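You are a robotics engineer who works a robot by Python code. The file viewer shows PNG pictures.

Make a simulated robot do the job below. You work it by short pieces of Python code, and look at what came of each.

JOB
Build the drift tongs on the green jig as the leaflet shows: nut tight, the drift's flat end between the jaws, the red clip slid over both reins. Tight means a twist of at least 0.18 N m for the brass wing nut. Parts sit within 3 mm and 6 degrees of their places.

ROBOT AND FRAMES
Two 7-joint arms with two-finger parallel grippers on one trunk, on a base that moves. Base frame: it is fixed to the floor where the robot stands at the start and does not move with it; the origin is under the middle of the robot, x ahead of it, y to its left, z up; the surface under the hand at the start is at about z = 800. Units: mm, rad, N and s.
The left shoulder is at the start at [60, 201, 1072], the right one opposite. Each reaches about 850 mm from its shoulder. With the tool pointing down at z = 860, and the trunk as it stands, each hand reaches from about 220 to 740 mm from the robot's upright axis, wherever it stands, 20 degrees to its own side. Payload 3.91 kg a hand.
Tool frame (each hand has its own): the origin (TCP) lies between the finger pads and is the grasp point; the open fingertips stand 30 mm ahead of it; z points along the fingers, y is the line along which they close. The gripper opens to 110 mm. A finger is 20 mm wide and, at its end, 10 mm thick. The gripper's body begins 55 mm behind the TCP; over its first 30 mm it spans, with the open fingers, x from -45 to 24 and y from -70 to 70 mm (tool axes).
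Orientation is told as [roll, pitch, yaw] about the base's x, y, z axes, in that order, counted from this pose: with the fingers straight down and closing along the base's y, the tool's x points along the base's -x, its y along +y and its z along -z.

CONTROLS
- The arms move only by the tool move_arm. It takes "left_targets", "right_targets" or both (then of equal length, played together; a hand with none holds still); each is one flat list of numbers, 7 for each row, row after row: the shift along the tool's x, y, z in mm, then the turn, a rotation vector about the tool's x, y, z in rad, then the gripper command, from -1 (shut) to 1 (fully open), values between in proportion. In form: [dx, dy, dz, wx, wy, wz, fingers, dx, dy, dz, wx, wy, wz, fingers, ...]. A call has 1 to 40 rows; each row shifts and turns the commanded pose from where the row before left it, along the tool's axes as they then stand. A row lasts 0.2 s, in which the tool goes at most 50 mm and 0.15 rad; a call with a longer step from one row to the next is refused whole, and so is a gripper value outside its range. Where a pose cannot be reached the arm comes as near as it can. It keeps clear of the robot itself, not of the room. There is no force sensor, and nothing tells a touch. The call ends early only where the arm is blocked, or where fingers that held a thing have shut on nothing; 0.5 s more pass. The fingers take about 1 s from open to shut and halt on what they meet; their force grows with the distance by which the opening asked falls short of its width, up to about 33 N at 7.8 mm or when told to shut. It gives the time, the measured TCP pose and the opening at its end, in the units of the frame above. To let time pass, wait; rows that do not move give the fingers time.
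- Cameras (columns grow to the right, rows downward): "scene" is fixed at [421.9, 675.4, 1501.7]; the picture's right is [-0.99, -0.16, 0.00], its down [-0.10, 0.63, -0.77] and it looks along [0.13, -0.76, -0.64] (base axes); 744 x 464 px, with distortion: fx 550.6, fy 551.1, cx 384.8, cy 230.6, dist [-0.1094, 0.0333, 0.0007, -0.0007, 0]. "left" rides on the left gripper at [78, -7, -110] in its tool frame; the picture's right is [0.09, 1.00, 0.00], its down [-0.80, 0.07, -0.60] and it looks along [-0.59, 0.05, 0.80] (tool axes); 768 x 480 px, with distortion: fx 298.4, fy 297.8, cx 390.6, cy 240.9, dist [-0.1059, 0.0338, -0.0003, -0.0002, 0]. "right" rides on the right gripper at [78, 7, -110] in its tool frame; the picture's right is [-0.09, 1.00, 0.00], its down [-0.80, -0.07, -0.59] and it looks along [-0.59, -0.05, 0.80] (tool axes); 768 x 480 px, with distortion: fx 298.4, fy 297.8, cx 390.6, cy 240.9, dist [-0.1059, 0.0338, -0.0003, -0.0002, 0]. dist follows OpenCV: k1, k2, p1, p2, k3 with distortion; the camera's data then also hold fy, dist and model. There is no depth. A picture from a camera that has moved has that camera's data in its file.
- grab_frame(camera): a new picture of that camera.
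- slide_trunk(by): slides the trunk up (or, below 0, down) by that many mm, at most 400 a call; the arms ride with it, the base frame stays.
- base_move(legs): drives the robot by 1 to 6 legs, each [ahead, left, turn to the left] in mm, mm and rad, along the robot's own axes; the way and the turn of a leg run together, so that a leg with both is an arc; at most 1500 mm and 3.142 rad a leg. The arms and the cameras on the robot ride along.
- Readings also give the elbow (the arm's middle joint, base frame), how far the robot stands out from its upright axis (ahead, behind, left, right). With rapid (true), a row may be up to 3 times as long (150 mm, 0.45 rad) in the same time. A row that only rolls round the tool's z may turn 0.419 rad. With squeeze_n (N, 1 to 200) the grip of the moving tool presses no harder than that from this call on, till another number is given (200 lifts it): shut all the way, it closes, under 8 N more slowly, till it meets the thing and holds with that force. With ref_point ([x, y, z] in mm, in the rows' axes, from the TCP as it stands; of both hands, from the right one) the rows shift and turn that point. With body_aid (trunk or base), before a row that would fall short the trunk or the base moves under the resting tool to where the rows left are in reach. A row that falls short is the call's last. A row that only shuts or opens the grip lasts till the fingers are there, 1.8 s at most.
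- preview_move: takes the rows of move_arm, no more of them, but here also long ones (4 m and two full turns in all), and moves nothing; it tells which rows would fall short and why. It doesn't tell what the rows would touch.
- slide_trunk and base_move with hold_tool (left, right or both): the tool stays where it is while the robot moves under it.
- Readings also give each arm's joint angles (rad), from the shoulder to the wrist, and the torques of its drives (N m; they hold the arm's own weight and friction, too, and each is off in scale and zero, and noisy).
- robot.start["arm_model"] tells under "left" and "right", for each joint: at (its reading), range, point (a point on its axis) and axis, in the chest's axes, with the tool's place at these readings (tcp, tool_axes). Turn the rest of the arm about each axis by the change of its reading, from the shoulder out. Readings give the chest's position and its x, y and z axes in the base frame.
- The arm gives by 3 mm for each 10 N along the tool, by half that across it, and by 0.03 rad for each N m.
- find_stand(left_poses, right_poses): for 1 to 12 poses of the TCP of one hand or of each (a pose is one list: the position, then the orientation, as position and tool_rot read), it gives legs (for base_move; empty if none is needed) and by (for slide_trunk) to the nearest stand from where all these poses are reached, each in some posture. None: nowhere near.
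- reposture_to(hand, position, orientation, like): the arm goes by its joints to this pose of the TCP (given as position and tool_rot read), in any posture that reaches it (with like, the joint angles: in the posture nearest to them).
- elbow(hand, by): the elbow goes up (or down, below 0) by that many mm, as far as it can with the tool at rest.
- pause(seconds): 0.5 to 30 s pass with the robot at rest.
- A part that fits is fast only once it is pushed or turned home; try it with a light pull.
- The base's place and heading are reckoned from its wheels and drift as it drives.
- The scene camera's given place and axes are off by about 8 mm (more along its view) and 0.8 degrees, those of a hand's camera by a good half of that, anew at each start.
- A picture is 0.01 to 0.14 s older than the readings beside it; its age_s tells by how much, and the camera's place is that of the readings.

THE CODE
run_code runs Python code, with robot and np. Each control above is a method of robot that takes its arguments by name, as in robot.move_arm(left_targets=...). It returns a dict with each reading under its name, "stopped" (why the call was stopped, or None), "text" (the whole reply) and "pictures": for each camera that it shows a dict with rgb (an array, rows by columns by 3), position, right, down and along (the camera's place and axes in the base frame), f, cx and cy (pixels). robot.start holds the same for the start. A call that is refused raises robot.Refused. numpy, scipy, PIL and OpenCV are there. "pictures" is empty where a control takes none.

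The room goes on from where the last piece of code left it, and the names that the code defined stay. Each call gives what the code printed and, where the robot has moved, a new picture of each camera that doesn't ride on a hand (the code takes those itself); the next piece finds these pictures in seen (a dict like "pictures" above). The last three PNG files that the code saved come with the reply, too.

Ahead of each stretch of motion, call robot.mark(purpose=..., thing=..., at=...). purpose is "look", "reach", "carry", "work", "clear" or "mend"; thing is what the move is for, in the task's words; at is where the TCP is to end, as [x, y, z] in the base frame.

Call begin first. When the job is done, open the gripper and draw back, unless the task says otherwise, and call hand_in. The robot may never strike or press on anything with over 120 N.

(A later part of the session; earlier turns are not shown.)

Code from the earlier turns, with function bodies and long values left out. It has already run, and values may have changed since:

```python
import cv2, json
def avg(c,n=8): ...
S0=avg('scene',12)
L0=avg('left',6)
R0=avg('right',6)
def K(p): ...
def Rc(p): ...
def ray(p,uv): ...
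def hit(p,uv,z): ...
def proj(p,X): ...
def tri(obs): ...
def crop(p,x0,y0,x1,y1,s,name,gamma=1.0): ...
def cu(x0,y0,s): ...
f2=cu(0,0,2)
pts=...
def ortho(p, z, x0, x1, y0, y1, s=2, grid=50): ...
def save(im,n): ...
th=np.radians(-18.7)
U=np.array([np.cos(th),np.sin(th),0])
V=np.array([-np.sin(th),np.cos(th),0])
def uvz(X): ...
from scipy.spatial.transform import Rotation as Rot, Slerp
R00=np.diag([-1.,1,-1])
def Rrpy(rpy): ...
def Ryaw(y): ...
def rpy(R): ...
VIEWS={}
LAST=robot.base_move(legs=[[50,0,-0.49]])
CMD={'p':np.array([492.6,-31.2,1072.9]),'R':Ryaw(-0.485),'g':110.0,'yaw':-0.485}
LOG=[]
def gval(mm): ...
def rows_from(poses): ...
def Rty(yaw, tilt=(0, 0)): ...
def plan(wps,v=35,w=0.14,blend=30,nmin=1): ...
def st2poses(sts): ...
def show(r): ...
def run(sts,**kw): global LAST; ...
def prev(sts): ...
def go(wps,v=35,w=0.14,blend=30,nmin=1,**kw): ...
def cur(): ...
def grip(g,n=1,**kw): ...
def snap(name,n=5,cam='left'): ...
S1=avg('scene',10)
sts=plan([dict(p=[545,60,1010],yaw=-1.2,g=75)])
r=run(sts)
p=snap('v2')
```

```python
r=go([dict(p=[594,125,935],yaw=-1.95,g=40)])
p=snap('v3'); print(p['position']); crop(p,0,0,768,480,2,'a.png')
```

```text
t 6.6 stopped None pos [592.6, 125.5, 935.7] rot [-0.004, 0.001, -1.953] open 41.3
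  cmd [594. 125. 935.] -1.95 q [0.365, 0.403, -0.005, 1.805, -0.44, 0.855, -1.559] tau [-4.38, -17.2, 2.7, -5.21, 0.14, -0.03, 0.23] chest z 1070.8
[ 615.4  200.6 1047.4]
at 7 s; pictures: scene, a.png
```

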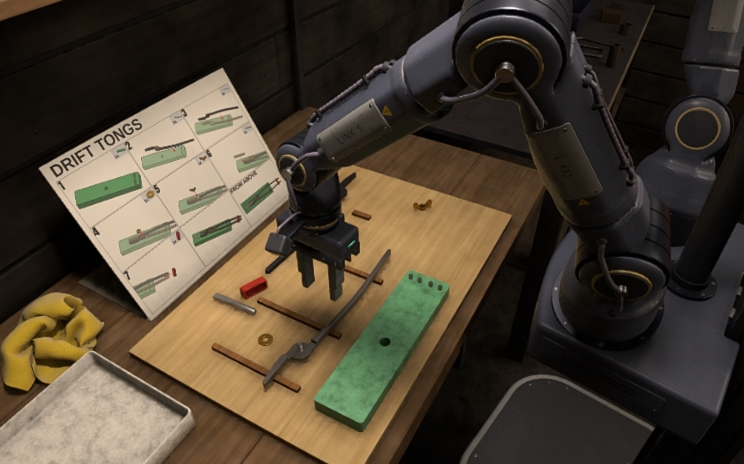

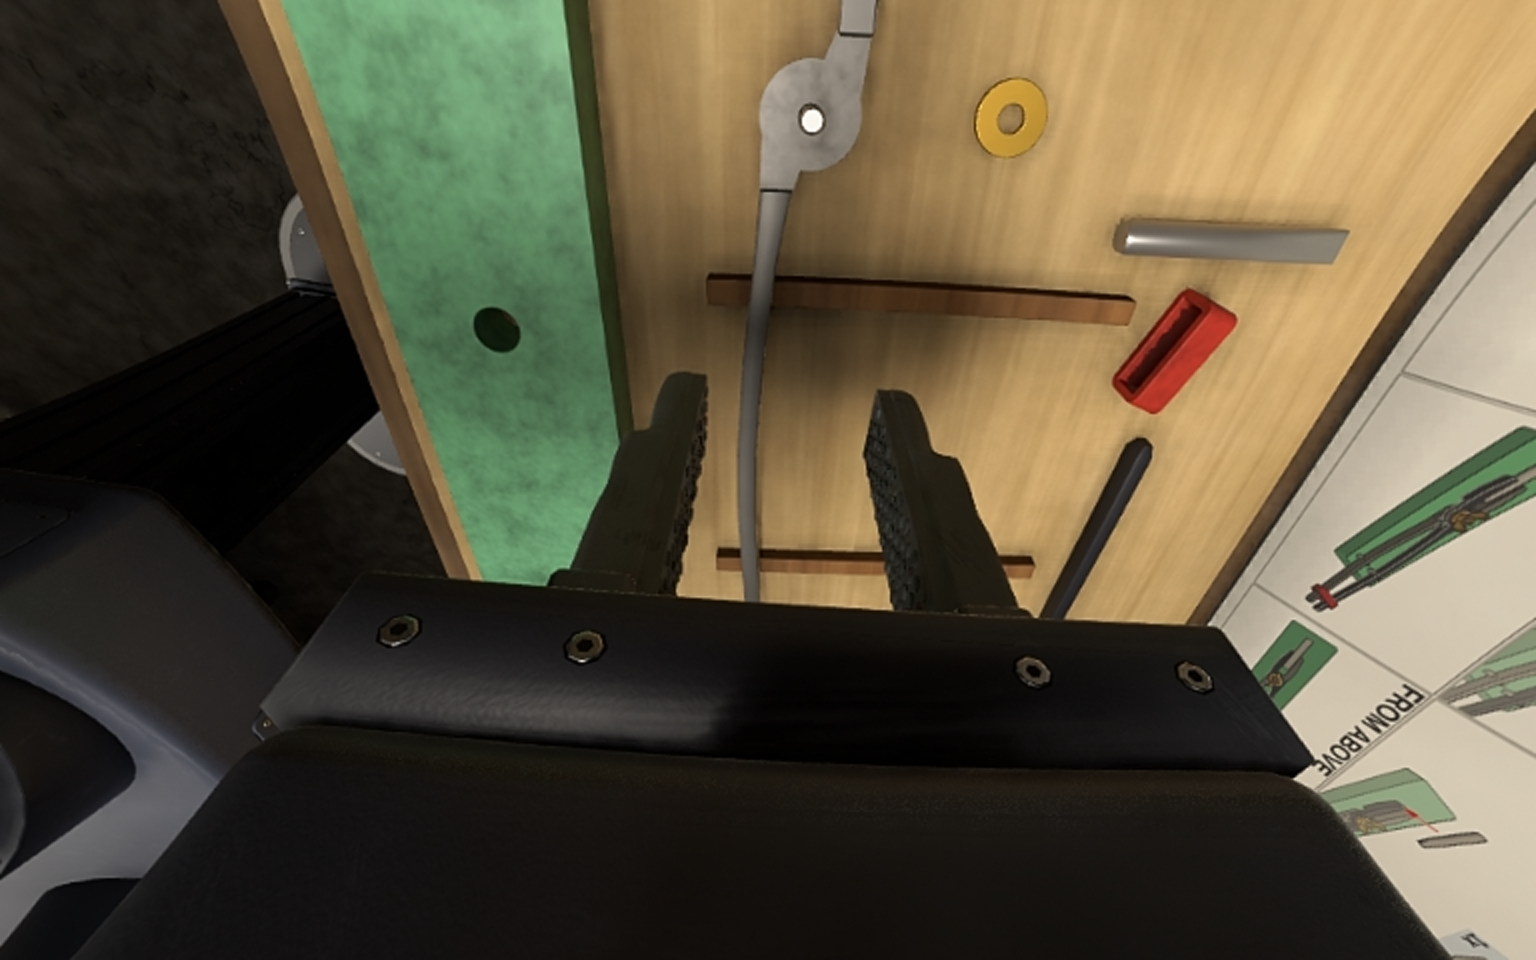

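```python
def tile(items,s=8,h=30,gamma=0.6,cols=3):
    out=[]
    for p,(u,v) in items:
        u=int(round(u));v=int(round(v))
        im=cv2.copyMakeBorder(p['rgb'],200,200,200,200,cv2.BORDER_CONSTANT)[v-h+200:v+h+200,u-h+200:u+h+200]
        im=(255*(im/255.)**gamma).astype(np.uint8)
        im=cv2.resize(im,None,fx=s,fy=s,interpolation=cv2.INTER_CUBIC)
        cv2.putText(im,f'{u-h},{v-h}',(3,14),0,.5,(255,0,0),1); out.append(im)
    while len(out)%cols: out.append(np.zeros_like(out[0]))
    return np.vstack([np.hstack(out[i:i+cols]) for i in range(0,len(out),cols)])
v1,v2,v3=VIEWS['v1'],VIEWS['v2'],VIEWS['v3']
save(tile([(v1,(280,200)),(v2,(310,200)),(v3,(345,205)),(v1,(505,220)),(v2,(475,215)),(v3,(445,215))]),'a.png')
for n in ['v1','v2','v3']:
    p=VIEWS[n]; R=p['cmd']['R']
    print((R.T@(p['position']-p['cmd']['p'])).round(1),(Rc(p)@R).round(4))
```

```text
[  78.5   -6.6 -108.4] [[ 8.860e-02  9.961e-01 -5.000e-04]
 [-8.022e-01  7.110e-02 -5.927e-01]
 [-5.904e-01  5.310e-02  8.054e-01]]
[  78.6   -8.1 -109.6] [[ 0.0912  0.9958 -0.0035]
 [-0.8023  0.0714 -0.5926]
 [-0.59    0.0568  0.8054]]
[  78.2   -8.1 -112.4] [[ 0.0854  0.9964  0.0035]
 [-0.8024  0.071  -0.5925]
 [-0.5905  0.0477  0.8056]]
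at 7 s; pictures: a.png
```

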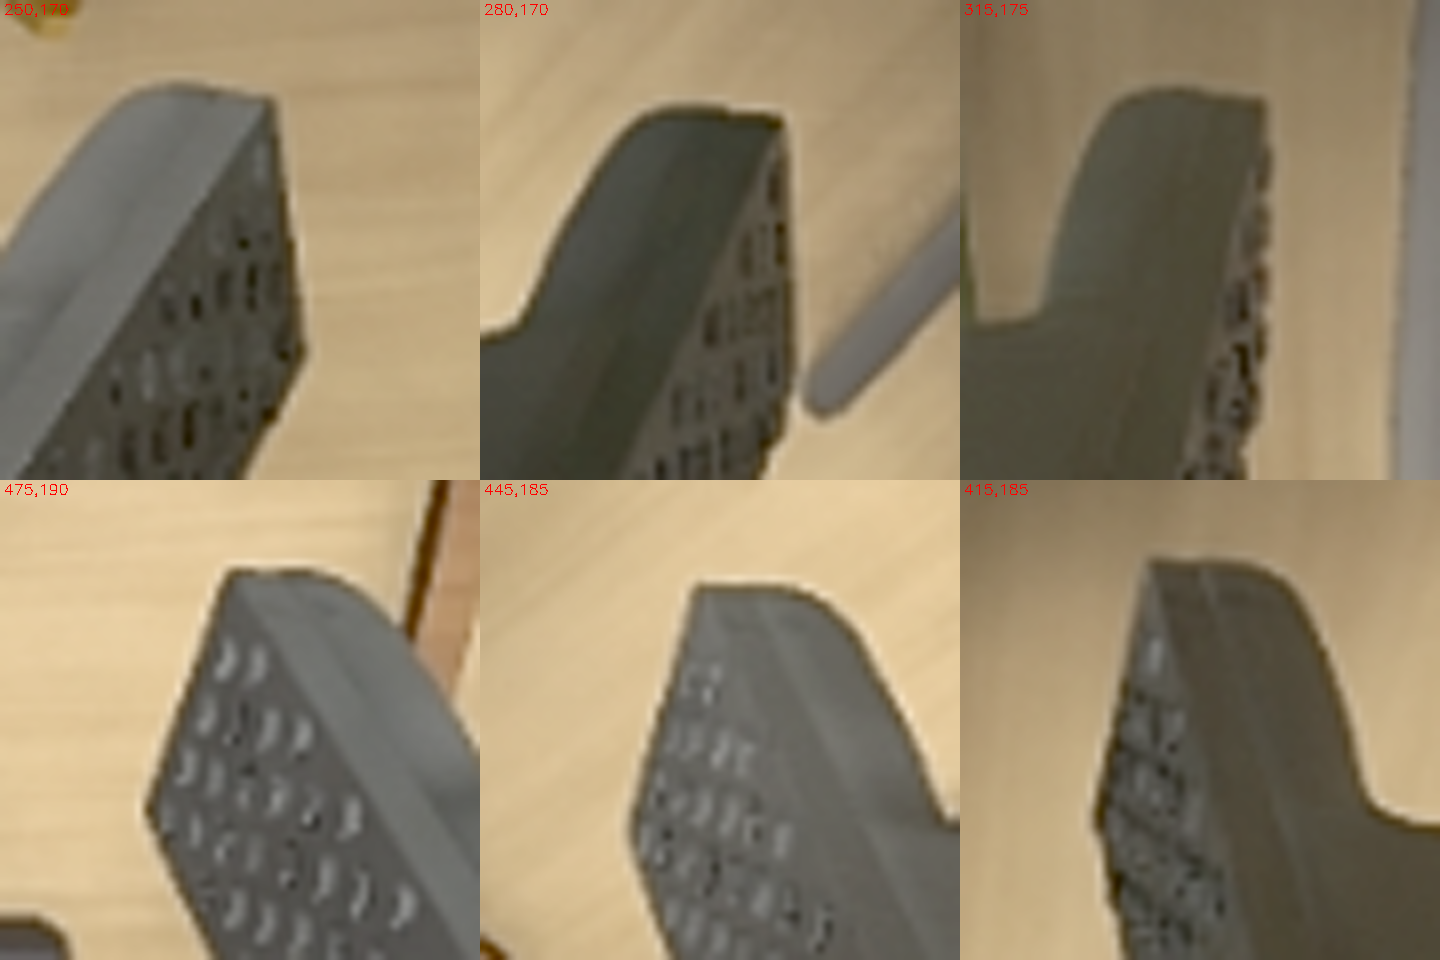

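```python
from scipy.optimize import least_squares
from scipy.sparse import lil_matrix
def orth(M): u,_,vt=np.linalg.svd(M); return u@vt
CN=orth(np.array([[0.0886,0.9961,0],[-0.8023,0.0713,-0.5926],[-0.5903,0.0525,0.8055]])); TN=np.array([78.3,-7,-110.])
def tl(x0,y0,col,row,X,Y,s=8,h=30): return cu(x0,y0,s)(X-col*2*h*s,Y-row*2*h*s)
FING=[(110.2,-1,1,tl(250,170,0,0,273,99)),(110.2,-1,-1,tl(250,170,0,0,307,360)),
(76,-1,1,tl(280,170,1,0,784,117)),(76,-1,-1,tl(280,170,1,0,797,378)),(41.3,-1,1,tl(315,175,2,0,1268,100)),
(110.2,1,1,tl(475,190,0,1,229,569)),(110.2,1,-1,tl(475,190,0,1,144,811)),
(76,1,1,tl(445,185,1,1,696,583)),(76,1,-1,tl(445,185,1,1,628,830)),(41.3,1,1,tl(415,185,2,1,1148,559)),(41.3,1,-1,tl(415,185,2,1,1093,812))]
SCR=[(f2(399,630),f2(1194,677)),(f2(585,647),f2(1033,672))]
def camlike(p,pos,R):
    q=dict(p); q['position']=np.array(pos); q['right'],q['down'],q['along']=R; return q
ct=camlike(v1,TN,CN)
for o,sy,sx,uv in FING: print(np.round(uv,1),proj(ct,[10*sx,sy*o/2,30]).round(1))
VIEWS['L0']=L0; VIEWS['R0']=R0; VIEWS['S']=S1
OBS={}
def ob(name,**kw):
    OBS.setdefault(name,{}).update(kw)
nm={id(S0):'S',id(L0):'L0',id(R0):'R0'}
for k,v in pts.items():
    if k in('hole','washer','pin1top','pin2top','pin3top','pin4top','bhole','sheetNL','sheetFR','block','studtop'):
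        for p,uv in v: ob(k,**{nm[id(p)]:uv})
ob('hole',v1=f2(1129,86),v3=f2(497,330))
for i,(a,b) in enumerate([((838,34),(487,215)),((839,76),(521,243)),((839.5,125),(560,275)),((840,162),(590,300))]): ob(f'pin{i+1}top',v1=f2(*a),v2=f2(*b))
ob('washer',v1=f2(1152,379),v2=f2(1142.5,186),v3=f2(1011,118))
ob('studtop',v1=f2(1203,297),v2=f2(1095,71),v3=f2(812,120))
ob('bhole',v1=f2(619,531)); ob('block',v1=f2(651,442))
ob('sheetNR',v1=f2(247,8),v2=f2(254,495),R0=f2(661,5),S=f2(1023,430))
ob('sheetFL',v1=f2(1230,553),v2=f2(1509,269),S=f2(259,703))
def tool_prior(p):
    # from the camera reading
    R1=Rc(p).T@CN; R1=orth(R1); p1=p['position']-R1@TN
    if 'cmd' not in p: return p1,R1
    p2=np.array(p['last']['left_position']); R2=Rrpy(p['last']['left_tool_rot'])
    if p.get('contact'): return (p1+p2)/2,orth(R1+R2)
    p3=p['cmd']['p']+OFF; R3=p['cmd']['R']
    return (p1+p2+2*p3)/4,orth(R1+R2+2*R3)
OFF=np.array([-0.8,0,0.5])
def BA(names,verbose=True):
    left=[n for n in names if n not in('S','R0')]
    pri={n:(tool_prior(VIEWS[n]) if n in left else (np.array(VIEWS[n]['position'],float),orth(Rc(VIEWS[n])))) for n in names}
    keys=[k for k in OBS if sum(n in OBS[k] for n in names)>=2]
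    nv=len(names)
    def cams(x):
        T=TN+x[:3]; C=CN@Rot.from_rotvec(x[3:6]/1000).as_matrix().T; out={};tools={}
        for i,n in enumerate(names):
            d=x[14+6*i:20+6*i]; dR=Rot.from_rotvec(d[3:]/1000).as_matrix(); P,R=pri[n]
            if n in left:
                R=dR@R; P=P+d[:3]; out[n]=camlike(VIEWS[n],P+R@T,C@R.T); tools[n]=(P,R)
            else: out[n]=camlike(VIEWS[n],P+d[:3],R@dR.T)
        return T,C,out,tools
    x0=np.zeros(14+6*nv); x0[8:14]=[24,52,-62,24,29,-62]
    c0={n:CAM.get(n,c) for n,c in cams(x0)[2].items()}
    X0=np.array([tri([(c0[n],OBS[k][n]) for n in names if n in OBS[k]])[0] for k in keys])
    idx={n:np.array([i for i,k in enumerate(keys) if n in OBS[k]],int) for n in names}
    uvs={n:np.array([OBS[keys[i]][n] for i in idx[n]]).reshape(-1,2) for n in names}
    sh=np.array([i for i,k in enumerate(keys) if k.startswith('sheet')],int); jg=np.array([i for i,k in enumerate(keys) if k.startswith('jt') or k=='hole'],int)
    n0=len(x0)+2; x0=np.r_[x0,805,832,X0.ravel()]
    sig={n:np.array([0.25 if keys[i].startswith(('jt','sheet_','auto')) else 0.45 for i in idx[n]])[:,None] for n in names}
    def res(x,sp=False):
        T,C,cs,_=cams(x); X=x[n0:].reshape(-1,3); r=[x[:3]/3.0,x[3:6]/6,x[6:8]/0.3]
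        ct=camlike(v1,T,C)
        for o,sy,sx,uv in FING: r.append((proj(ct,[(10+x[6])*sx,sy*(o/2+x[7]),30])-uv)/0.4)
        for j,(a,b) in enumerate(SCR):
            q=x[8+3*j:11+3*j]; r+= [(proj(ct,q*[1,-1,1])-a)/.5,(proj(ct,q)-b)/.5]
        dep=[list(range(14))]*sum(len(a) for a in r)
        for i,n in enumerate(names):
            sg={'S':[8,8,8,14,14,14],'R0':[5,5,5,8,8,8],'L0':[3,3,.7,1.5,1.5,5]}.get(n,[.6,.6,.6,1.3,1.3,1.3])
            r.append(x[14+6*i:20+6*i]/sg); r.append(((proj(cs[n],X[idx[n]])-uvs[n])/sig[n]).ravel())
            if sp:
                dep+=[[14+6*i+j] for j in range(6)]
                for k in idx[n]: dep+=[list(range(6))+list(range(14+6*i,20+6*i))+[n0+3*k+j for j in range(3)]]*2
        r+=[(X[sh,2]-x[n0-2])/.15,(X[jg,2]-x[n0-1])/.15]
        if sp:
            dep+=[[n0-2,n0+3*k+2] for k in sh]+[[n0-1,n0+3*k+2] for k in jg]
            M=lil_matrix((len(dep),len(x)),dtype=int)
            for i,d in enumerate(dep): M[i,d]=1
            return M
        return np.concatenate(r)
    from scipy.optimize._numdiff import approx_derivative, group_columns
    import scipy.sparse as sps, scipy.sparse.linalg as spl
    M=res(x0,True).tocsr(); grp=group_columns(M); x=x0
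    for it in range(14):
        r=res(x); J=approx_derivative(res,x,method='2-point',abs_step=1e-4,f0=r,sparsity=(M,grp))
        w=np.ones_like(r) if it<2 else 1/(1+(r/2.5)**2)
        A=(J.T@sps.diags(w)@J+1e-5*sps.eye(len(x))).tocsc()
        x=x-spl.spsolve(A,J.T@(w*r))
    T,C,cs,tools=cams(x); X=x[n0:].reshape(-1,3)
    CAM.update(cs); TOOL.update(tools); PT.update(dict(zip(keys,X))); HE.update(T=T,C=C,zs=x[n0-2],zj=x[n0-1])
    if verbose:
        lu=spl.splu(A); sd=lambda i: np.sqrt(lu.solve(np.eye(1,len(x),i)[0])[i])
        print('handeye',x[:8].round(2),'sd',np.round([sd(i) for i in range(6)],2),'zs,zj',x[n0-2:n0].round(2),round(sd(n0-2),2))
        for i,n in enumerate(names): print(n,x[14+6*i:20+6*i].round(1),len(idx[n]),'med px',np.median(np.linalg.norm(proj(cs[n],X[idx[n]])-uvs[n],axis=1)).round(2) if len(idx[n]) else None)
        for k in keys:
            if not k.startswith(('jt','sheet_','auto')): print(k,PT[k].round(1))
CAM={};TOOL={};PT={};HE={}
NAMES=['S','R0','L0','v1','v2','v3']
BA(NAMES)
```

```text
[283.7 181.9] [285.5 179.4]
[287.9 214.6] [289.5 212.7]
[317.6 184.2] [318.6 181.8]
[319.2 216.8] [320.3 214.9]
[353.1 187.1] [352.3 184.2]
[503.2 200.7] [495.5 196.4]
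[492.6 230.9] [485.4 227.4]
[471.6 197.4] [464.3 193.5]
[463.1 228.3] [456.3 225.1]
[438.1 194.4] [431.9 190.7]
[431.2 226.1] [425.9 222.8]
handeye [-1.36 -1.65  5.98  1.79 -2.39 -4.94 -0.43  0.66] sd [0.45 0.3  0.55 1.38 2.17 1.55] zs,zj [814.53 839.63] 1.33
S [-13.2  11.2   4.7  -3.6  13.2   5.2] 11 med px 0.23
R0 [ 1.3  3.1 -1.2  9.8 -0.2 -4.1] 11 med px 0.11
L0 [0.5 1.2 0.2 0.8 0.7 5.4] 11 med px 0.29
v1 [ 0.1 -0.3 -0.2 -0.8  0.1 -0.8] 11 med px 0.23
v2 [ 0.2  0.3 -0.1  0.1 -0.8  0.4] 8 med px 0.26
v3 [-0.3 -0.1  0.2 -0.1  0.2 -0.1] 3 med px 0.17
hole [491.1 152.3 839.6]
washer [681.2 164.5 817. ]
pin4top [470.9   6.7 848.4]
pin3top [454.9  12.1 848.3]
pin2top [435.3  18.8 848.2]
pin1top [419.   24.2 848.4]
bhole [ 654.6 -239.   827.5]
studtop [616.9 183.7 843.3]
sheetFR [ 685.2 -374.8  814.5]
sheetNL [494.8 361.4 814.5]
block [ 594.8 -176.6  821.9]
sheetNR [ 291.4 -241.   814.5]
sheetFL [887.5 227.9 814.5]
at 7 s; pictures: none, as the robot has not moved
```

```python
def sample(p,X,key='rgbf'):
    uv=proj(p,X).astype(np.float32)
    im=cv2.remap(p[key],uv[...,0],uv[...,1],cv2.INTER_CUBIC if key=='rgbf' else cv2.INTER_NEAREST,borderMode=cv2.BORDER_CONSTANT)
    return im,uv
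def colmask(p,kind):
    f=cv2.GaussianBlur(p['rgbf'],(0,0),0.7); R,G,B=f[...,0],f[...,1],f[...,2]
    if kind=='jt': m=(G>R*1.15)&(G>B*1.15)&(G>85)
    else: m=(R>135)&(G>R*0.70)&(G<R*0.90)&(B>R*0.36)&(B<R*0.66)
    return cv2.erode(m.astype(np.uint8),np.ones((5,5),np.uint8),borderValue=0,borderType=cv2.BORDER_CONSTANT)
def patchX(X,h,st):
    a=np.arange(-h,h+1e-6,st); A,B=np.meshgrid(a,a,indexing='ij')
    return X+np.stack([A,B,0*A],-1)
def hp(im,st):
    g=np.log(im.sum(-1)+10); g=cv2.GaussianBlur(g,(0,0),0.8/st)-cv2.GaussianBlur(g,(0,0),4/st); return g.astype(np.float32)
def subpix(c):
    _,mx,_,(j,i)=cv2.minMaxLoc(c)
    if not(0<i<c.shape[0]-1 and 0<j<c.shape[1]-1): return None
    g=np.array([c[i+1,j]-c[i-1,j],c[i,j+1]-c[i,j-1]])/2
    xy=(c[i+1,j+1]+c[i-1,j-1]-c[i+1,j-1]-c[i-1,j+1])/4
    Hs=np.array([[c[i+1,j]+c[i-1,j]-2*mx,xy],[xy,c[i,j+1]+c[i,j-1]-2*mx]])
    ev=np.linalg.eigvalsh(-Hs)
    if ev[0]<=0: return None
    return np.array([i,j])-np.linalg.solve(Hs,g),mx,ev[0]
def addview(n):
    P,R=tool_prior(VIEWS[n]); TOOL[n]=(P,R); CAM[n]=camlike(VIEWS[n],P+R@HE['T'],HE['C']@R.T)
def autoties(names,h=10,sr=3,st=0.5):
    for k in [k for k in OBS if k.startswith(('jt','sheet_'))]: del OBS[k]
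    cand=[]
    for a in (-24,0,24):
        for b in np.arange(-120,130,20): cand.append((f'jt{a}_{b}','jt',np.r_[(PT['hole']+a*U+b*V)[:2],HE['zj']]))
    for a in np.arange(380,760,30):
        for b in np.arange(-110,490,30): cand.append((f'sheet_{a}_{b}','sh',np.r_[(a*U+b*V)[:2],HE['zs']]))
    for n in names:
        for kd in('jt','sh'): CAM[n]['m'+kd]=colmask(CAM[n],kd)
    cnt=0
    for key,kd,X in cand:
        G=patchX(X,h+sr,st); m=int(sr/st); ok=[]
        for n in names:
            c=CAM[n]
            d=X-c['position']
            if d@c['along']<0.5*np.linalg.norm(d): continue
            if sample(c,G[::2,::2],'m'+kd)[0].min()==0: continue
            ok.append((np.linalg.norm(d)**2/abs(d[2])*(d@c['along']/np.linalg.norm(d))/c['f'],n,hp(sample(c,G)[0],st)))
        if len(ok)<2: continue
        ok.sort(key=lambda t:t[0]); ref=ok[0][2][m:-m,m:-m]; o={ok[0][1]:proj(CAM[ok[0][1]],X)}
        for _,n,im in ok[1:]:
            q=subpix(cv2.matchTemplate(im,ref,cv2.TM_CCOEFF_NORMED))
            if q is None or q[1]<0.8 or q[2]<0.02: continue
            o[n]=proj(CAM[n],X+np.r_[(q[0]-m)*st,0])
        if len(o)>=2: OBS[key]=o; cnt+=1
    print('ties',cnt,sum(k.startswith('jt') for k in OBS))
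autoties(NAMES); BA(NAMES)
def top(n,c,z,hu,hv,s=6,ang=None,grid=10,gamma=0.8):
    """top view around c: up=+U', left=+V' """
    p=CAM[n] if isinstance(n,str) else n
    a=th if ang is None else ang; u=np.array([np.cos(a),np.sin(a),0]); v=np.array([-np.sin(a),np.cos(a),0])
    A,B=np.meshgrid(hu-(np.arange(int(2*hu*s))+.5)/s,hv-(np.arange(int(2*hv*s))+.5)/s,indexing='ij')
    X=np.r_[c[:2],z]+A[...,None]*u+B[...,None]*v
    im=(255*(np.clip(sample(p,X)[0],0,255)/255)**gamma).astype(np.uint8)
    im[((X-p['position'])@p['along'])<=0]=0
    if grid:
        o=im.copy()
        for t in np.arange(-(hu//grid)*grid,hu,grid): cv2.line(o,(0,int((hu-t)*s)),(im.shape[1],int((hu-t)*s)),(255,0,0) if t==0 else (0,255,255),1)
        for t in np.arange(-(hv//grid)*grid,hv,grid): cv2.line(o,(int((hv-t)*s),0),(int((hv-t)*s),im.shape[0]),(255,0,0) if t==0 else (0,255,255),1)
        im=cv2.addWeighted(im,.7,o,.3,0)
    if isinstance(n,str): cv2.putText(im,f'{n} z{z}',(3,14),0,.5,(0,0,255),1)
    return im
c=PT['studtop']-90*V
save(np.vstack([top(n,c,830,35,190,s=4) for n in ['L0','v1','v2','v3']]),'a.png')
c=PT['hole']-90*V
save(np.vstack([top(n,c,HE['zj'],45,190,s=4) for n in ['L0','v1','v2']]),'b.png')
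```

```text
ties 10 9
handeye [-1.48 -1.59  5.91  2.13 -1.5  -4.75 -0.43  0.66] sd [0.4  0.28 0.54 1.28 1.76 1.51] zs,zj [813.96 839.69] 1.18
S [-11.9  11.9   4.7  -3.8  15.2   4.9] 20 med px 0.18
R0 [ 2.5  3.6 -0.3  8.6  3.5 -3.9] 19 med px 0.1
L0 [0.2 1.9 0.  0.3 0.8 5.9] 20 med px 0.2
v1 [ 0.1 -0.2 -0.1 -0.5  0.4 -0.9] 20 med px 0.14
v2 [ 0.1  0.  -0.2  0.1 -1.2  0.3] 13 med px 0.3
v3 [-0.2  0.   0.3 -0.3  0.5  0. ] 8 med px 0.09
hole [491.  152.5 839.7]
washer [681.5 164.6 816.2]
pin4top [470.7   6.8 848.2]
pin3top [454.8  12.3 848.1]
pin2top [435.1  18.9 847.9]
pin1top [418.8  24.4 848.2]
bhole [ 654.6 -239.1  826.8]
studtop [617.  183.8 842.5]
sheetFR [ 685.2 -374.9  814. ]
sheetNL [494.4 361.8 813.9]
block [ 594.8 -176.6  821.3]
sheetNR [ 290.8 -241.4  814. ]
sheetFL [887.7 228.  814. ]
at 7 s; pictures: a.png, b.png
```

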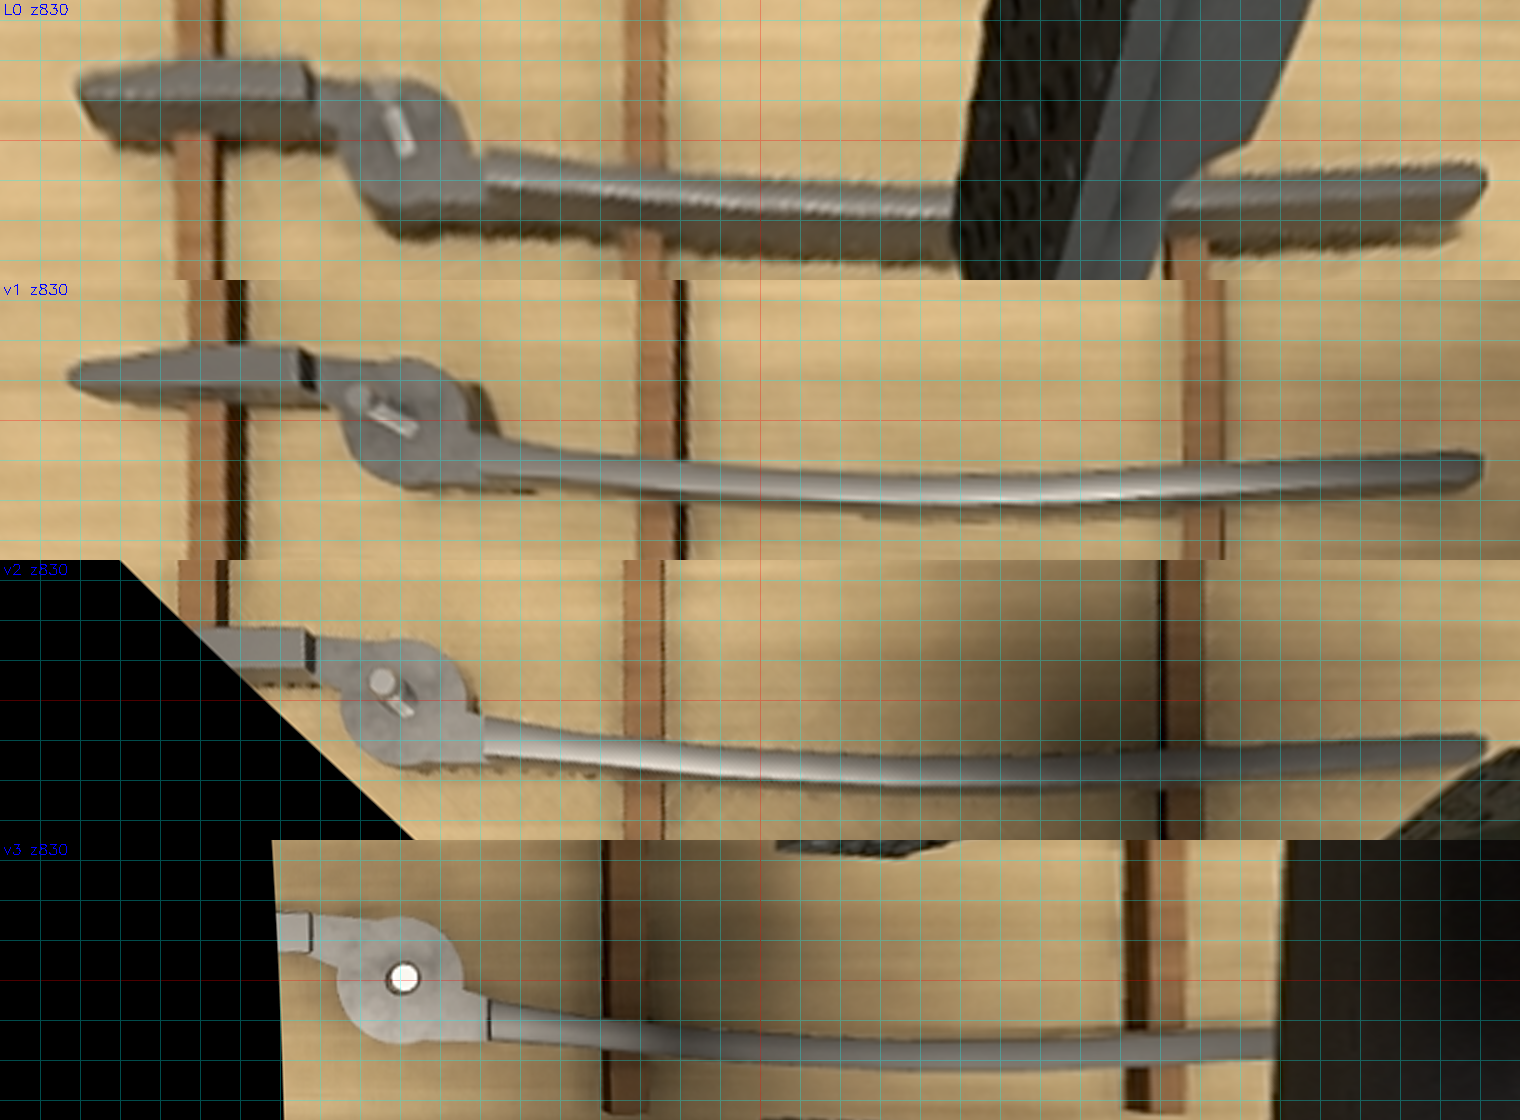

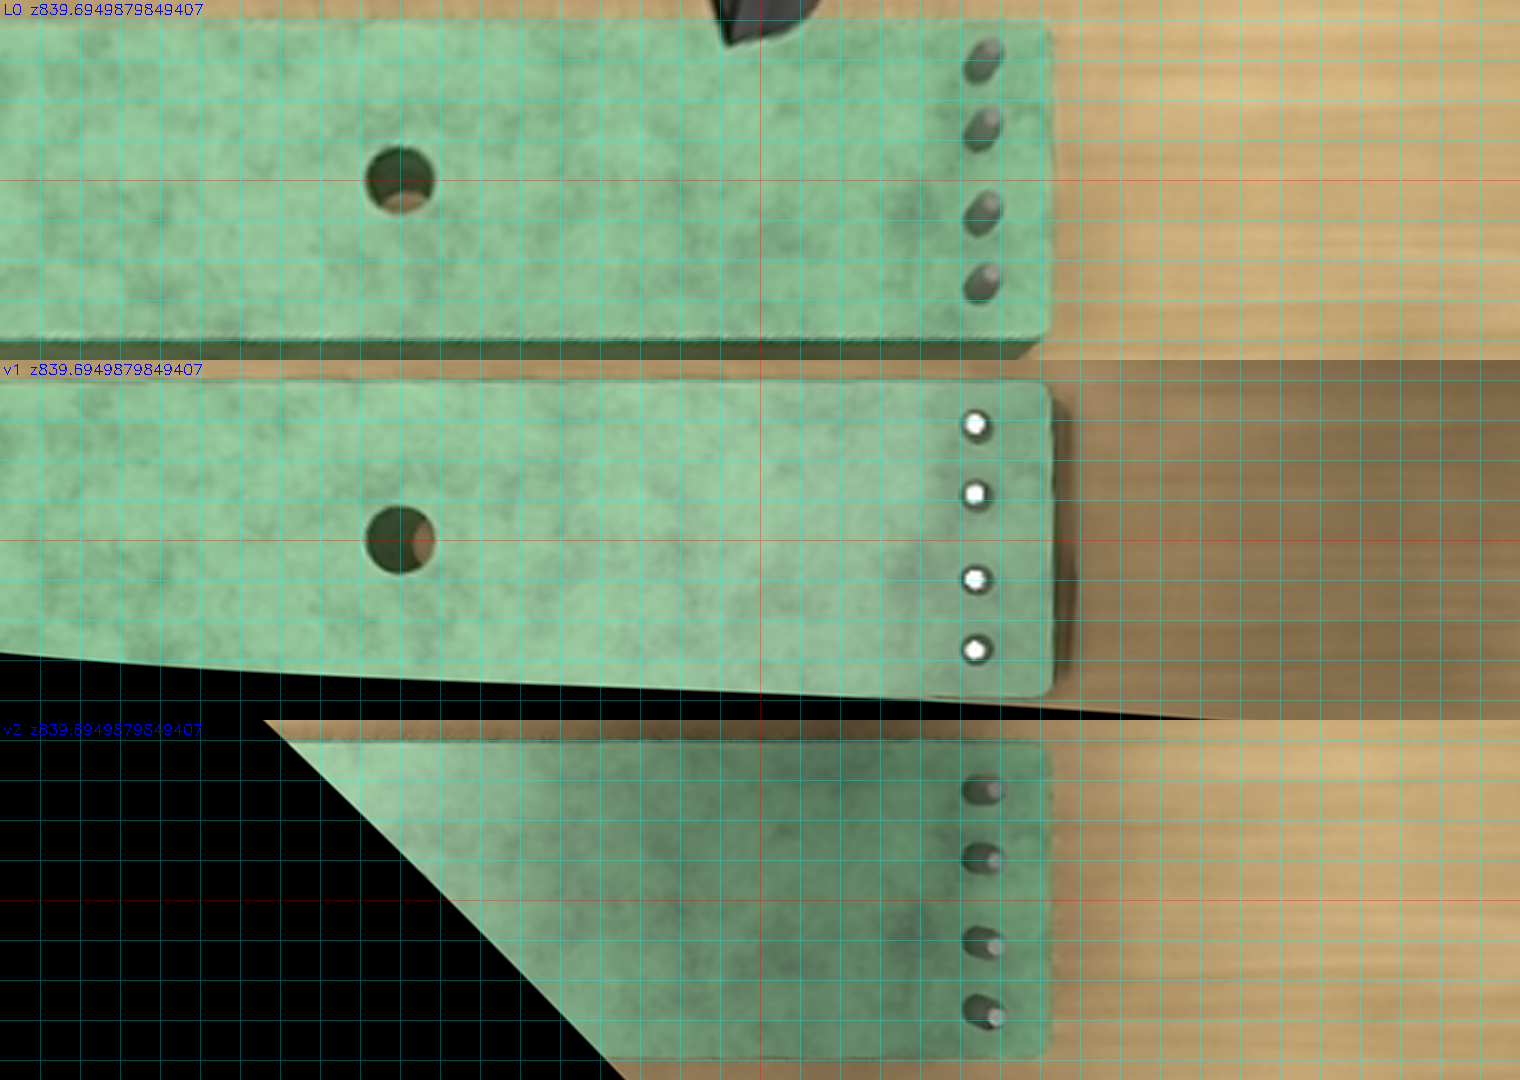

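```python
for n in ['v1','v2','v3']: print(n,(TOOL[n][0]-VIEWS[n]['cmd']['p']).round(2),(1000*Rot.from_matrix(TOOL[n][1]@VIEWS[n]['cmd']['R'].T).as_rotvec()).round(1))
gp=PT['studtop']-67*V-16.6*U; gp[2]=854.2
robot.mark(purpose='reach',thing='grey half of the tongs',at=gp.tolist())
off=TOOL['v3'][0]-VIEWS['v3']['cmd']['p']
r=go([dict(p=gp-off,yaw=-1.98,g=26)],v=25)
p=snap('v4'); addview('v4'); crop(p,0,0,768,480,2,'a.png',gamma=.8)
```

```text
v1 [-0.18 -0.14  0.19] [-0.3  0.5 -0.8]
v2 [-0.87 -0.07  0.11] [ 0.8 -2.3  1.5]
v3 [-1.35  0.27  1.32] [ 0.6  2.2 -1.5]
t 8.3 stopped None pos [579.0, 124.3, 855.1] rot [-0.002, 0.001, -1.977] open 26.5
  cmd [581.2 125.4 852.9] -1.98 q [0.393, 0.567, -0.052, 1.876, -0.518, 0.613, -1.515] tau [-5.1, -18.86, 2.5, -3.61, 0.16, 0.04, 0.2] chest z 1072.2
at 8 s; pictures: scene, a.png
```

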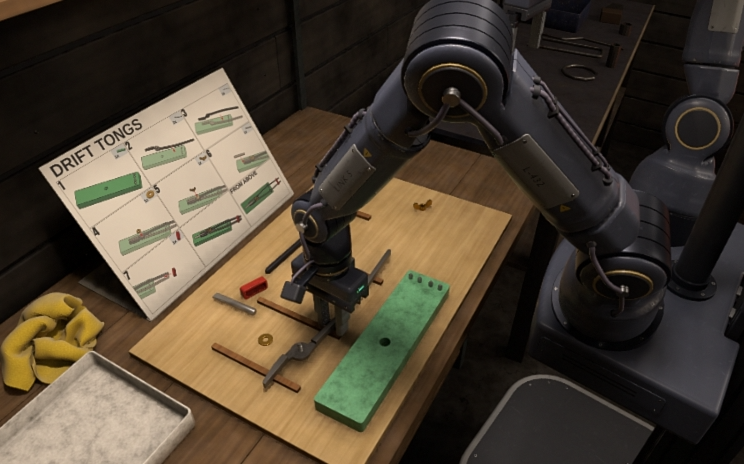

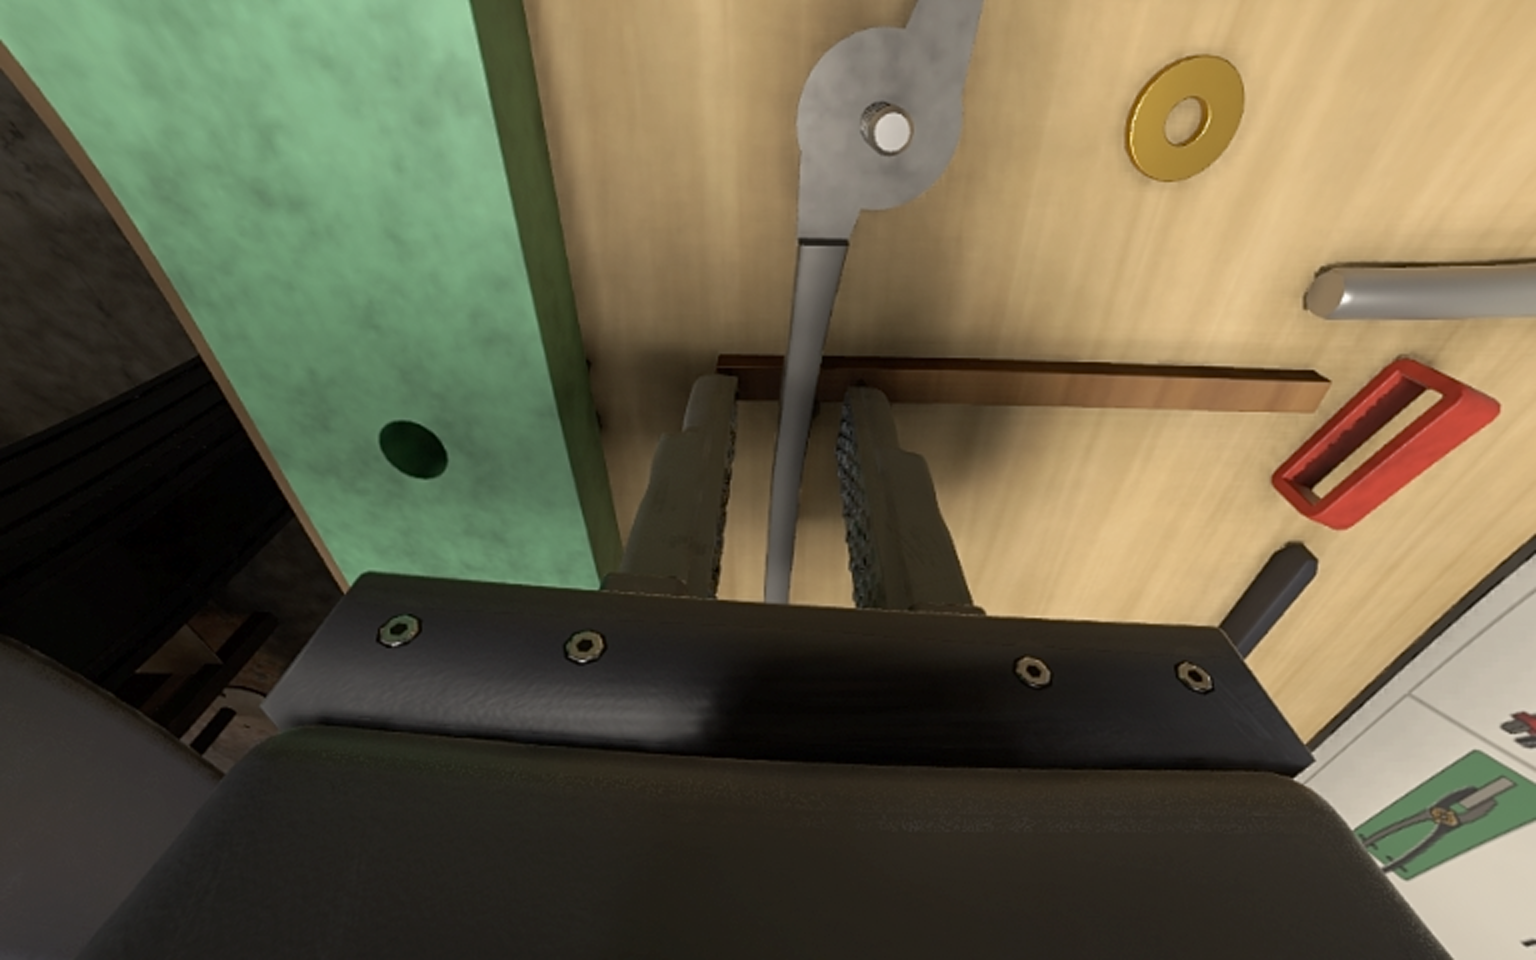

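```python
def circ(n,c,rad,dr=2.0,angs=(0,360),it=3,pol=0,fixr=False,ch=None):
    p=CAM[n] if isinstance(n,str) else n; c=np.array(c,float)
    a=np.radians(np.concatenate([np.arange(angs[i],angs[i+1],4) for i in range(0,len(angs),2)]))
    for k in range(it):
        t=np.arange(-dr,dr+1e-6,0.05); D=np.stack([np.cos(a),np.sin(a),0*a],-1)
        X=c+(rad+t)[None,:,None]*D[:,None,:]
        im,uv=sample(p,X); im=cv2.GaussianBlur(im,(0,1),3)
        ok=(uv[...,0].min(1)>2)&(uv[...,1].min(1)>2)&(uv[...,0].max(1)<p['rgb'].shape[1]-3)
        g=np.gradient(im,axis=1)
        g=np.linalg.norm(g,axis=2) if pol==0 else pol*(g@np.array(ch if ch is not None else [1,1,1.]))
        j=g.argmax(1); ok&=(j>1)&(j<len(t)-2); E=X[np.arange(len(a)),j][ok,:2]
        f=least_squares(lambda q:np.linalg.norm(E-q[:2],axis=1)-(rad if fixr else q[2]),[c[0],c[1],rad],loss='cauchy',f_scale=.15)
        c[:2]=f.x[:2]; rad=rad if fixr else f.x[2]; dr=max(dr*.7,1.0)
    return c,round(rad,2),round(float(np.median(abs(f.fun))),2)
def obcirc(key,names,rad,**kw):
    for n in names:
        c,r_,e=circ(n,PT[key],rad,**kw); print(key,n,(c-PT[key]).round(2)[:2],r_,e)
        if e<0.3: ob(key,**{n:proj(CAM[n],c)})
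ob('washer',v4=f2(1186,120)); ob('hole',v4=f2(413,450)); ob('studtop',v4=f2(891,131))
NAMES.append('v4'); BA(NAMES,False)
obcirc('hole',['S','R0','L0','v1','v3','v4'],8.6)
obcirc('washer',['S','L0','v1','v2','v3','v4'],12.2)
PT['boss']=np.r_[PT['studtop'][:2],828]
obcirc('boss',['v3','v4'],15.8,angs=(75,190,275,350))
obcirc('studtop',['v3','v4'],3.1,dr=.8,pol=-1)
import inspect
def autoties(names,h=10,sr=3,st=0.5,cmin=.7,emin=.008):
    for k in [k for k in OBS if k.startswith(('jt','sheet_'))]: del OBS[k]
    cand=[]
    for a in (-24,0,24):
        for b in np.arange(-120,130,20): cand.append((f'jt{a}_{b}','jt',np.r_[(PT['hole']+a*U+b*V)[:2],HE['zj']]))
    for a in np.arange(380,760,24):
        for b in np.arange(-110,490,24): cand.append((f'sheet_{a}_{b}','sh',np.r_[(a*U+b*V)[:2],HE['zs']]))
    for n in names:
        for kd in('jt','sh'): CAM[n]['m'+kd]=colmask(CAM[n],kd)
    cnt=0
    for key,kd,X in cand:
        G=patchX(X,h+sr,st); m=int(sr/st); ok=[]
        for n in names:
            c=CAM[n]
            d=X-c['position']
            if d@c['along']<0.5*np.linalg.norm(d): continue
            if sample(c,G[::2,::2],'m'+kd)[0].min()==0: continue
            ok.append((np.linalg.norm(d)**2/abs(d[2])*(d@c['along']/np.linalg.norm(d))/c['f'],n,hp(sample(c,G)[0],st)))
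        if len(ok)<2: continue
        ok.sort(key=lambda t:t[0]); ref=ok[0][2][m:-m,m:-m]; o={ok[0][1]:proj(CAM[ok[0][1]],X)}
        for _,n,im in ok[1:]:
            q=subpix(cv2.matchTemplate(im,ref,cv2.TM_CCOEFF_NORMED))
            if q is None or q[1]<cmin or q[2]<emin: continue
            o[n]=proj(CAM[n],X+np.r_[(q[0]-m)*st,0])
        if len(o)>=2: OBS[key]=o; cnt+=1
    print('ties',cnt,sum(k.startswith('jt') for k in OBS))
autoties(NAMES); BA(NAMES)
def offs(ns):
    for n in ns: print(n,TOOL[n][0].round(1),'off',(TOOL[n][0]-VIEWS[n]['cmd']['p']).round(2),(1000*Rot.from_matrix(TOOL[n][1]@VIEWS[n]['cmd']['R'].T).as_rotvec()).round(1))
offs(['v1','v2','v3','v4'])
```

```text
hole S [-0.05  0.3 ] 8.42 0.22
hole R0 [ 0.25 -0.11] 7.89 0.27
hole L0 [-0.04 -0.17] 8.59 0.12
hole v1 [-0.04 -0.22] 8.69 0.09
hole v3 [ 0.07 -0.11] 8.64 0.05
hole v4 [0.13 0.16] 8.62 0.05
washer S [-0.22  0.48] 12.46 0.28
washer L0 [ 0.17 -0.31] 12.43 0.28
washer v1 [-0.05 -0.56] 12.56 0.2
washer v2 [-0.17 -0.1 ] 12.14 0.11
washer v3 [ 0.16 -0.46] 11.98 0.16
washer v4 [ 0.05 -0.32] 12.0 0.07
boss v3 [ 0.01 -0.05] 15.91 0.04
boss v4 [-0.15 -0.13] 15.97 0.05
studtop v3 [ 0.07 -0.1 ] 3.03 0.05
studtop v4 [ 0.01 -0.27] 3.04 0.0
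ties 64 9
handeye [-1.32 -1.62  5.76  2.04 -1.9  -4.97 -0.42  0.71] sd [0.33 0.2  0.52 0.82 0.98 1.37] zs,zj [814.34 839.46] 0.73
S [-12.2  12.9   4.1  -4.8  14.5   4.6] 39 med px 0.09
R0 [ 2.8  3.1  0.6  8.5  5.3 -4. ] 39 med px 0.1
L0 [ 0.1  1.9 -0.2  0.8  1.4  6.1] 43 med px 0.08
v1 [-0.1 -0.2 -0.2 -0.5  0.1 -1.1] 50 med px 0.08
v2 [ 0.   0.1 -0.1 -0.2 -2.2  0.5] 47 med px 0.09
v3 [-0.1  0.   0.2  0.4  0.3 -0.5] 23 med px 0.1
v4 [ 0.2 -0.   0.2  0.   0.9  0.7] 14 med px 0.09
hole [491.  152.8 839.4]
washer [682.  164.4 816.1]
pin4top [470.7   6.7 847.9]
pin3top [454.7  12.2 847.8]
pin2top [435.   18.9 847.6]
pin1top [418.7  24.3 847.9]
bhole [ 654.9 -239.7  826.1]
studtop [617.1 183.7 842.6]
sheetFR [ 684.9 -374.5  814.3]
sheetNL [494.  361.7 814.3]
block [ 595.  -177.1  820.6]
sheetNR [ 290.7 -241.5  814.3]
sheetFL [887.9 228.2 814.3]
boss [617.  183.7 827.5]
v1 [ 492.2  -31.4 1073. ] off [-0.37 -0.16  0.11] [-0.3  0.3 -1.1]
v2 [ 544.1   60.  1010.2] off [-0.92  0.    0.24] [ 0.6 -3.3  1.7]
v3 [592.7 125.3 936.2] off [-1.27  0.28  1.22] [ 1.3  2.  -2.1]
v4 [579.9 124.9 854.1] off [-1.25 -0.47  1.19] [0.2 2.2 1.9]
at 8 s; pictures: none, as the robot has not moved
```

```python
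r=grip(0)
p=snap('v5'); addview('v5')
robot.mark(purpose='carry',thing='grey half of the tongs',at=[454,94,873])
r=go([dict(dp=[0,0,20]),dict(dp=np.r_[-15*U[:2],25])],v=22,blend=10)
p=snap('v6'); addview('v6'); crop(VIEWS['v5'],192,0,640,320,2,'b.png',gamma=.8); crop(p,0,0,768,480,2,'a.png',gamma=.8)
```

```text
t 9.1 stopped None pos [579.0, 123.9, 855.4] rot [-0.003, 0.001, -1.981] open 7.8
  cmd [581.2 125.4 852.9] -1.98 q [0.393, 0.567, -0.052, 1.874, -0.517, 0.614, -1.517] tau [-5.06, -19.74, 1.88, -2.84, 0.08, -0.08, 0.24] chest z 1072.2
t 10.6 stopped None pos [565.0, 129.9, 898.1] rot [-0.005, 0.001, -1.979] open 7.7
  cmd [567.  130.2 897.9] -1.98 q [0.384, 0.429, -0.028, 1.925, -0.49, 0.707, -1.538] tau [-5.76, -19.08, 2.74, -4.96, 0.03, -0.04, 0.23] chest z 1072.2
at 11 s; pictures: scene, b.png, a.png
```

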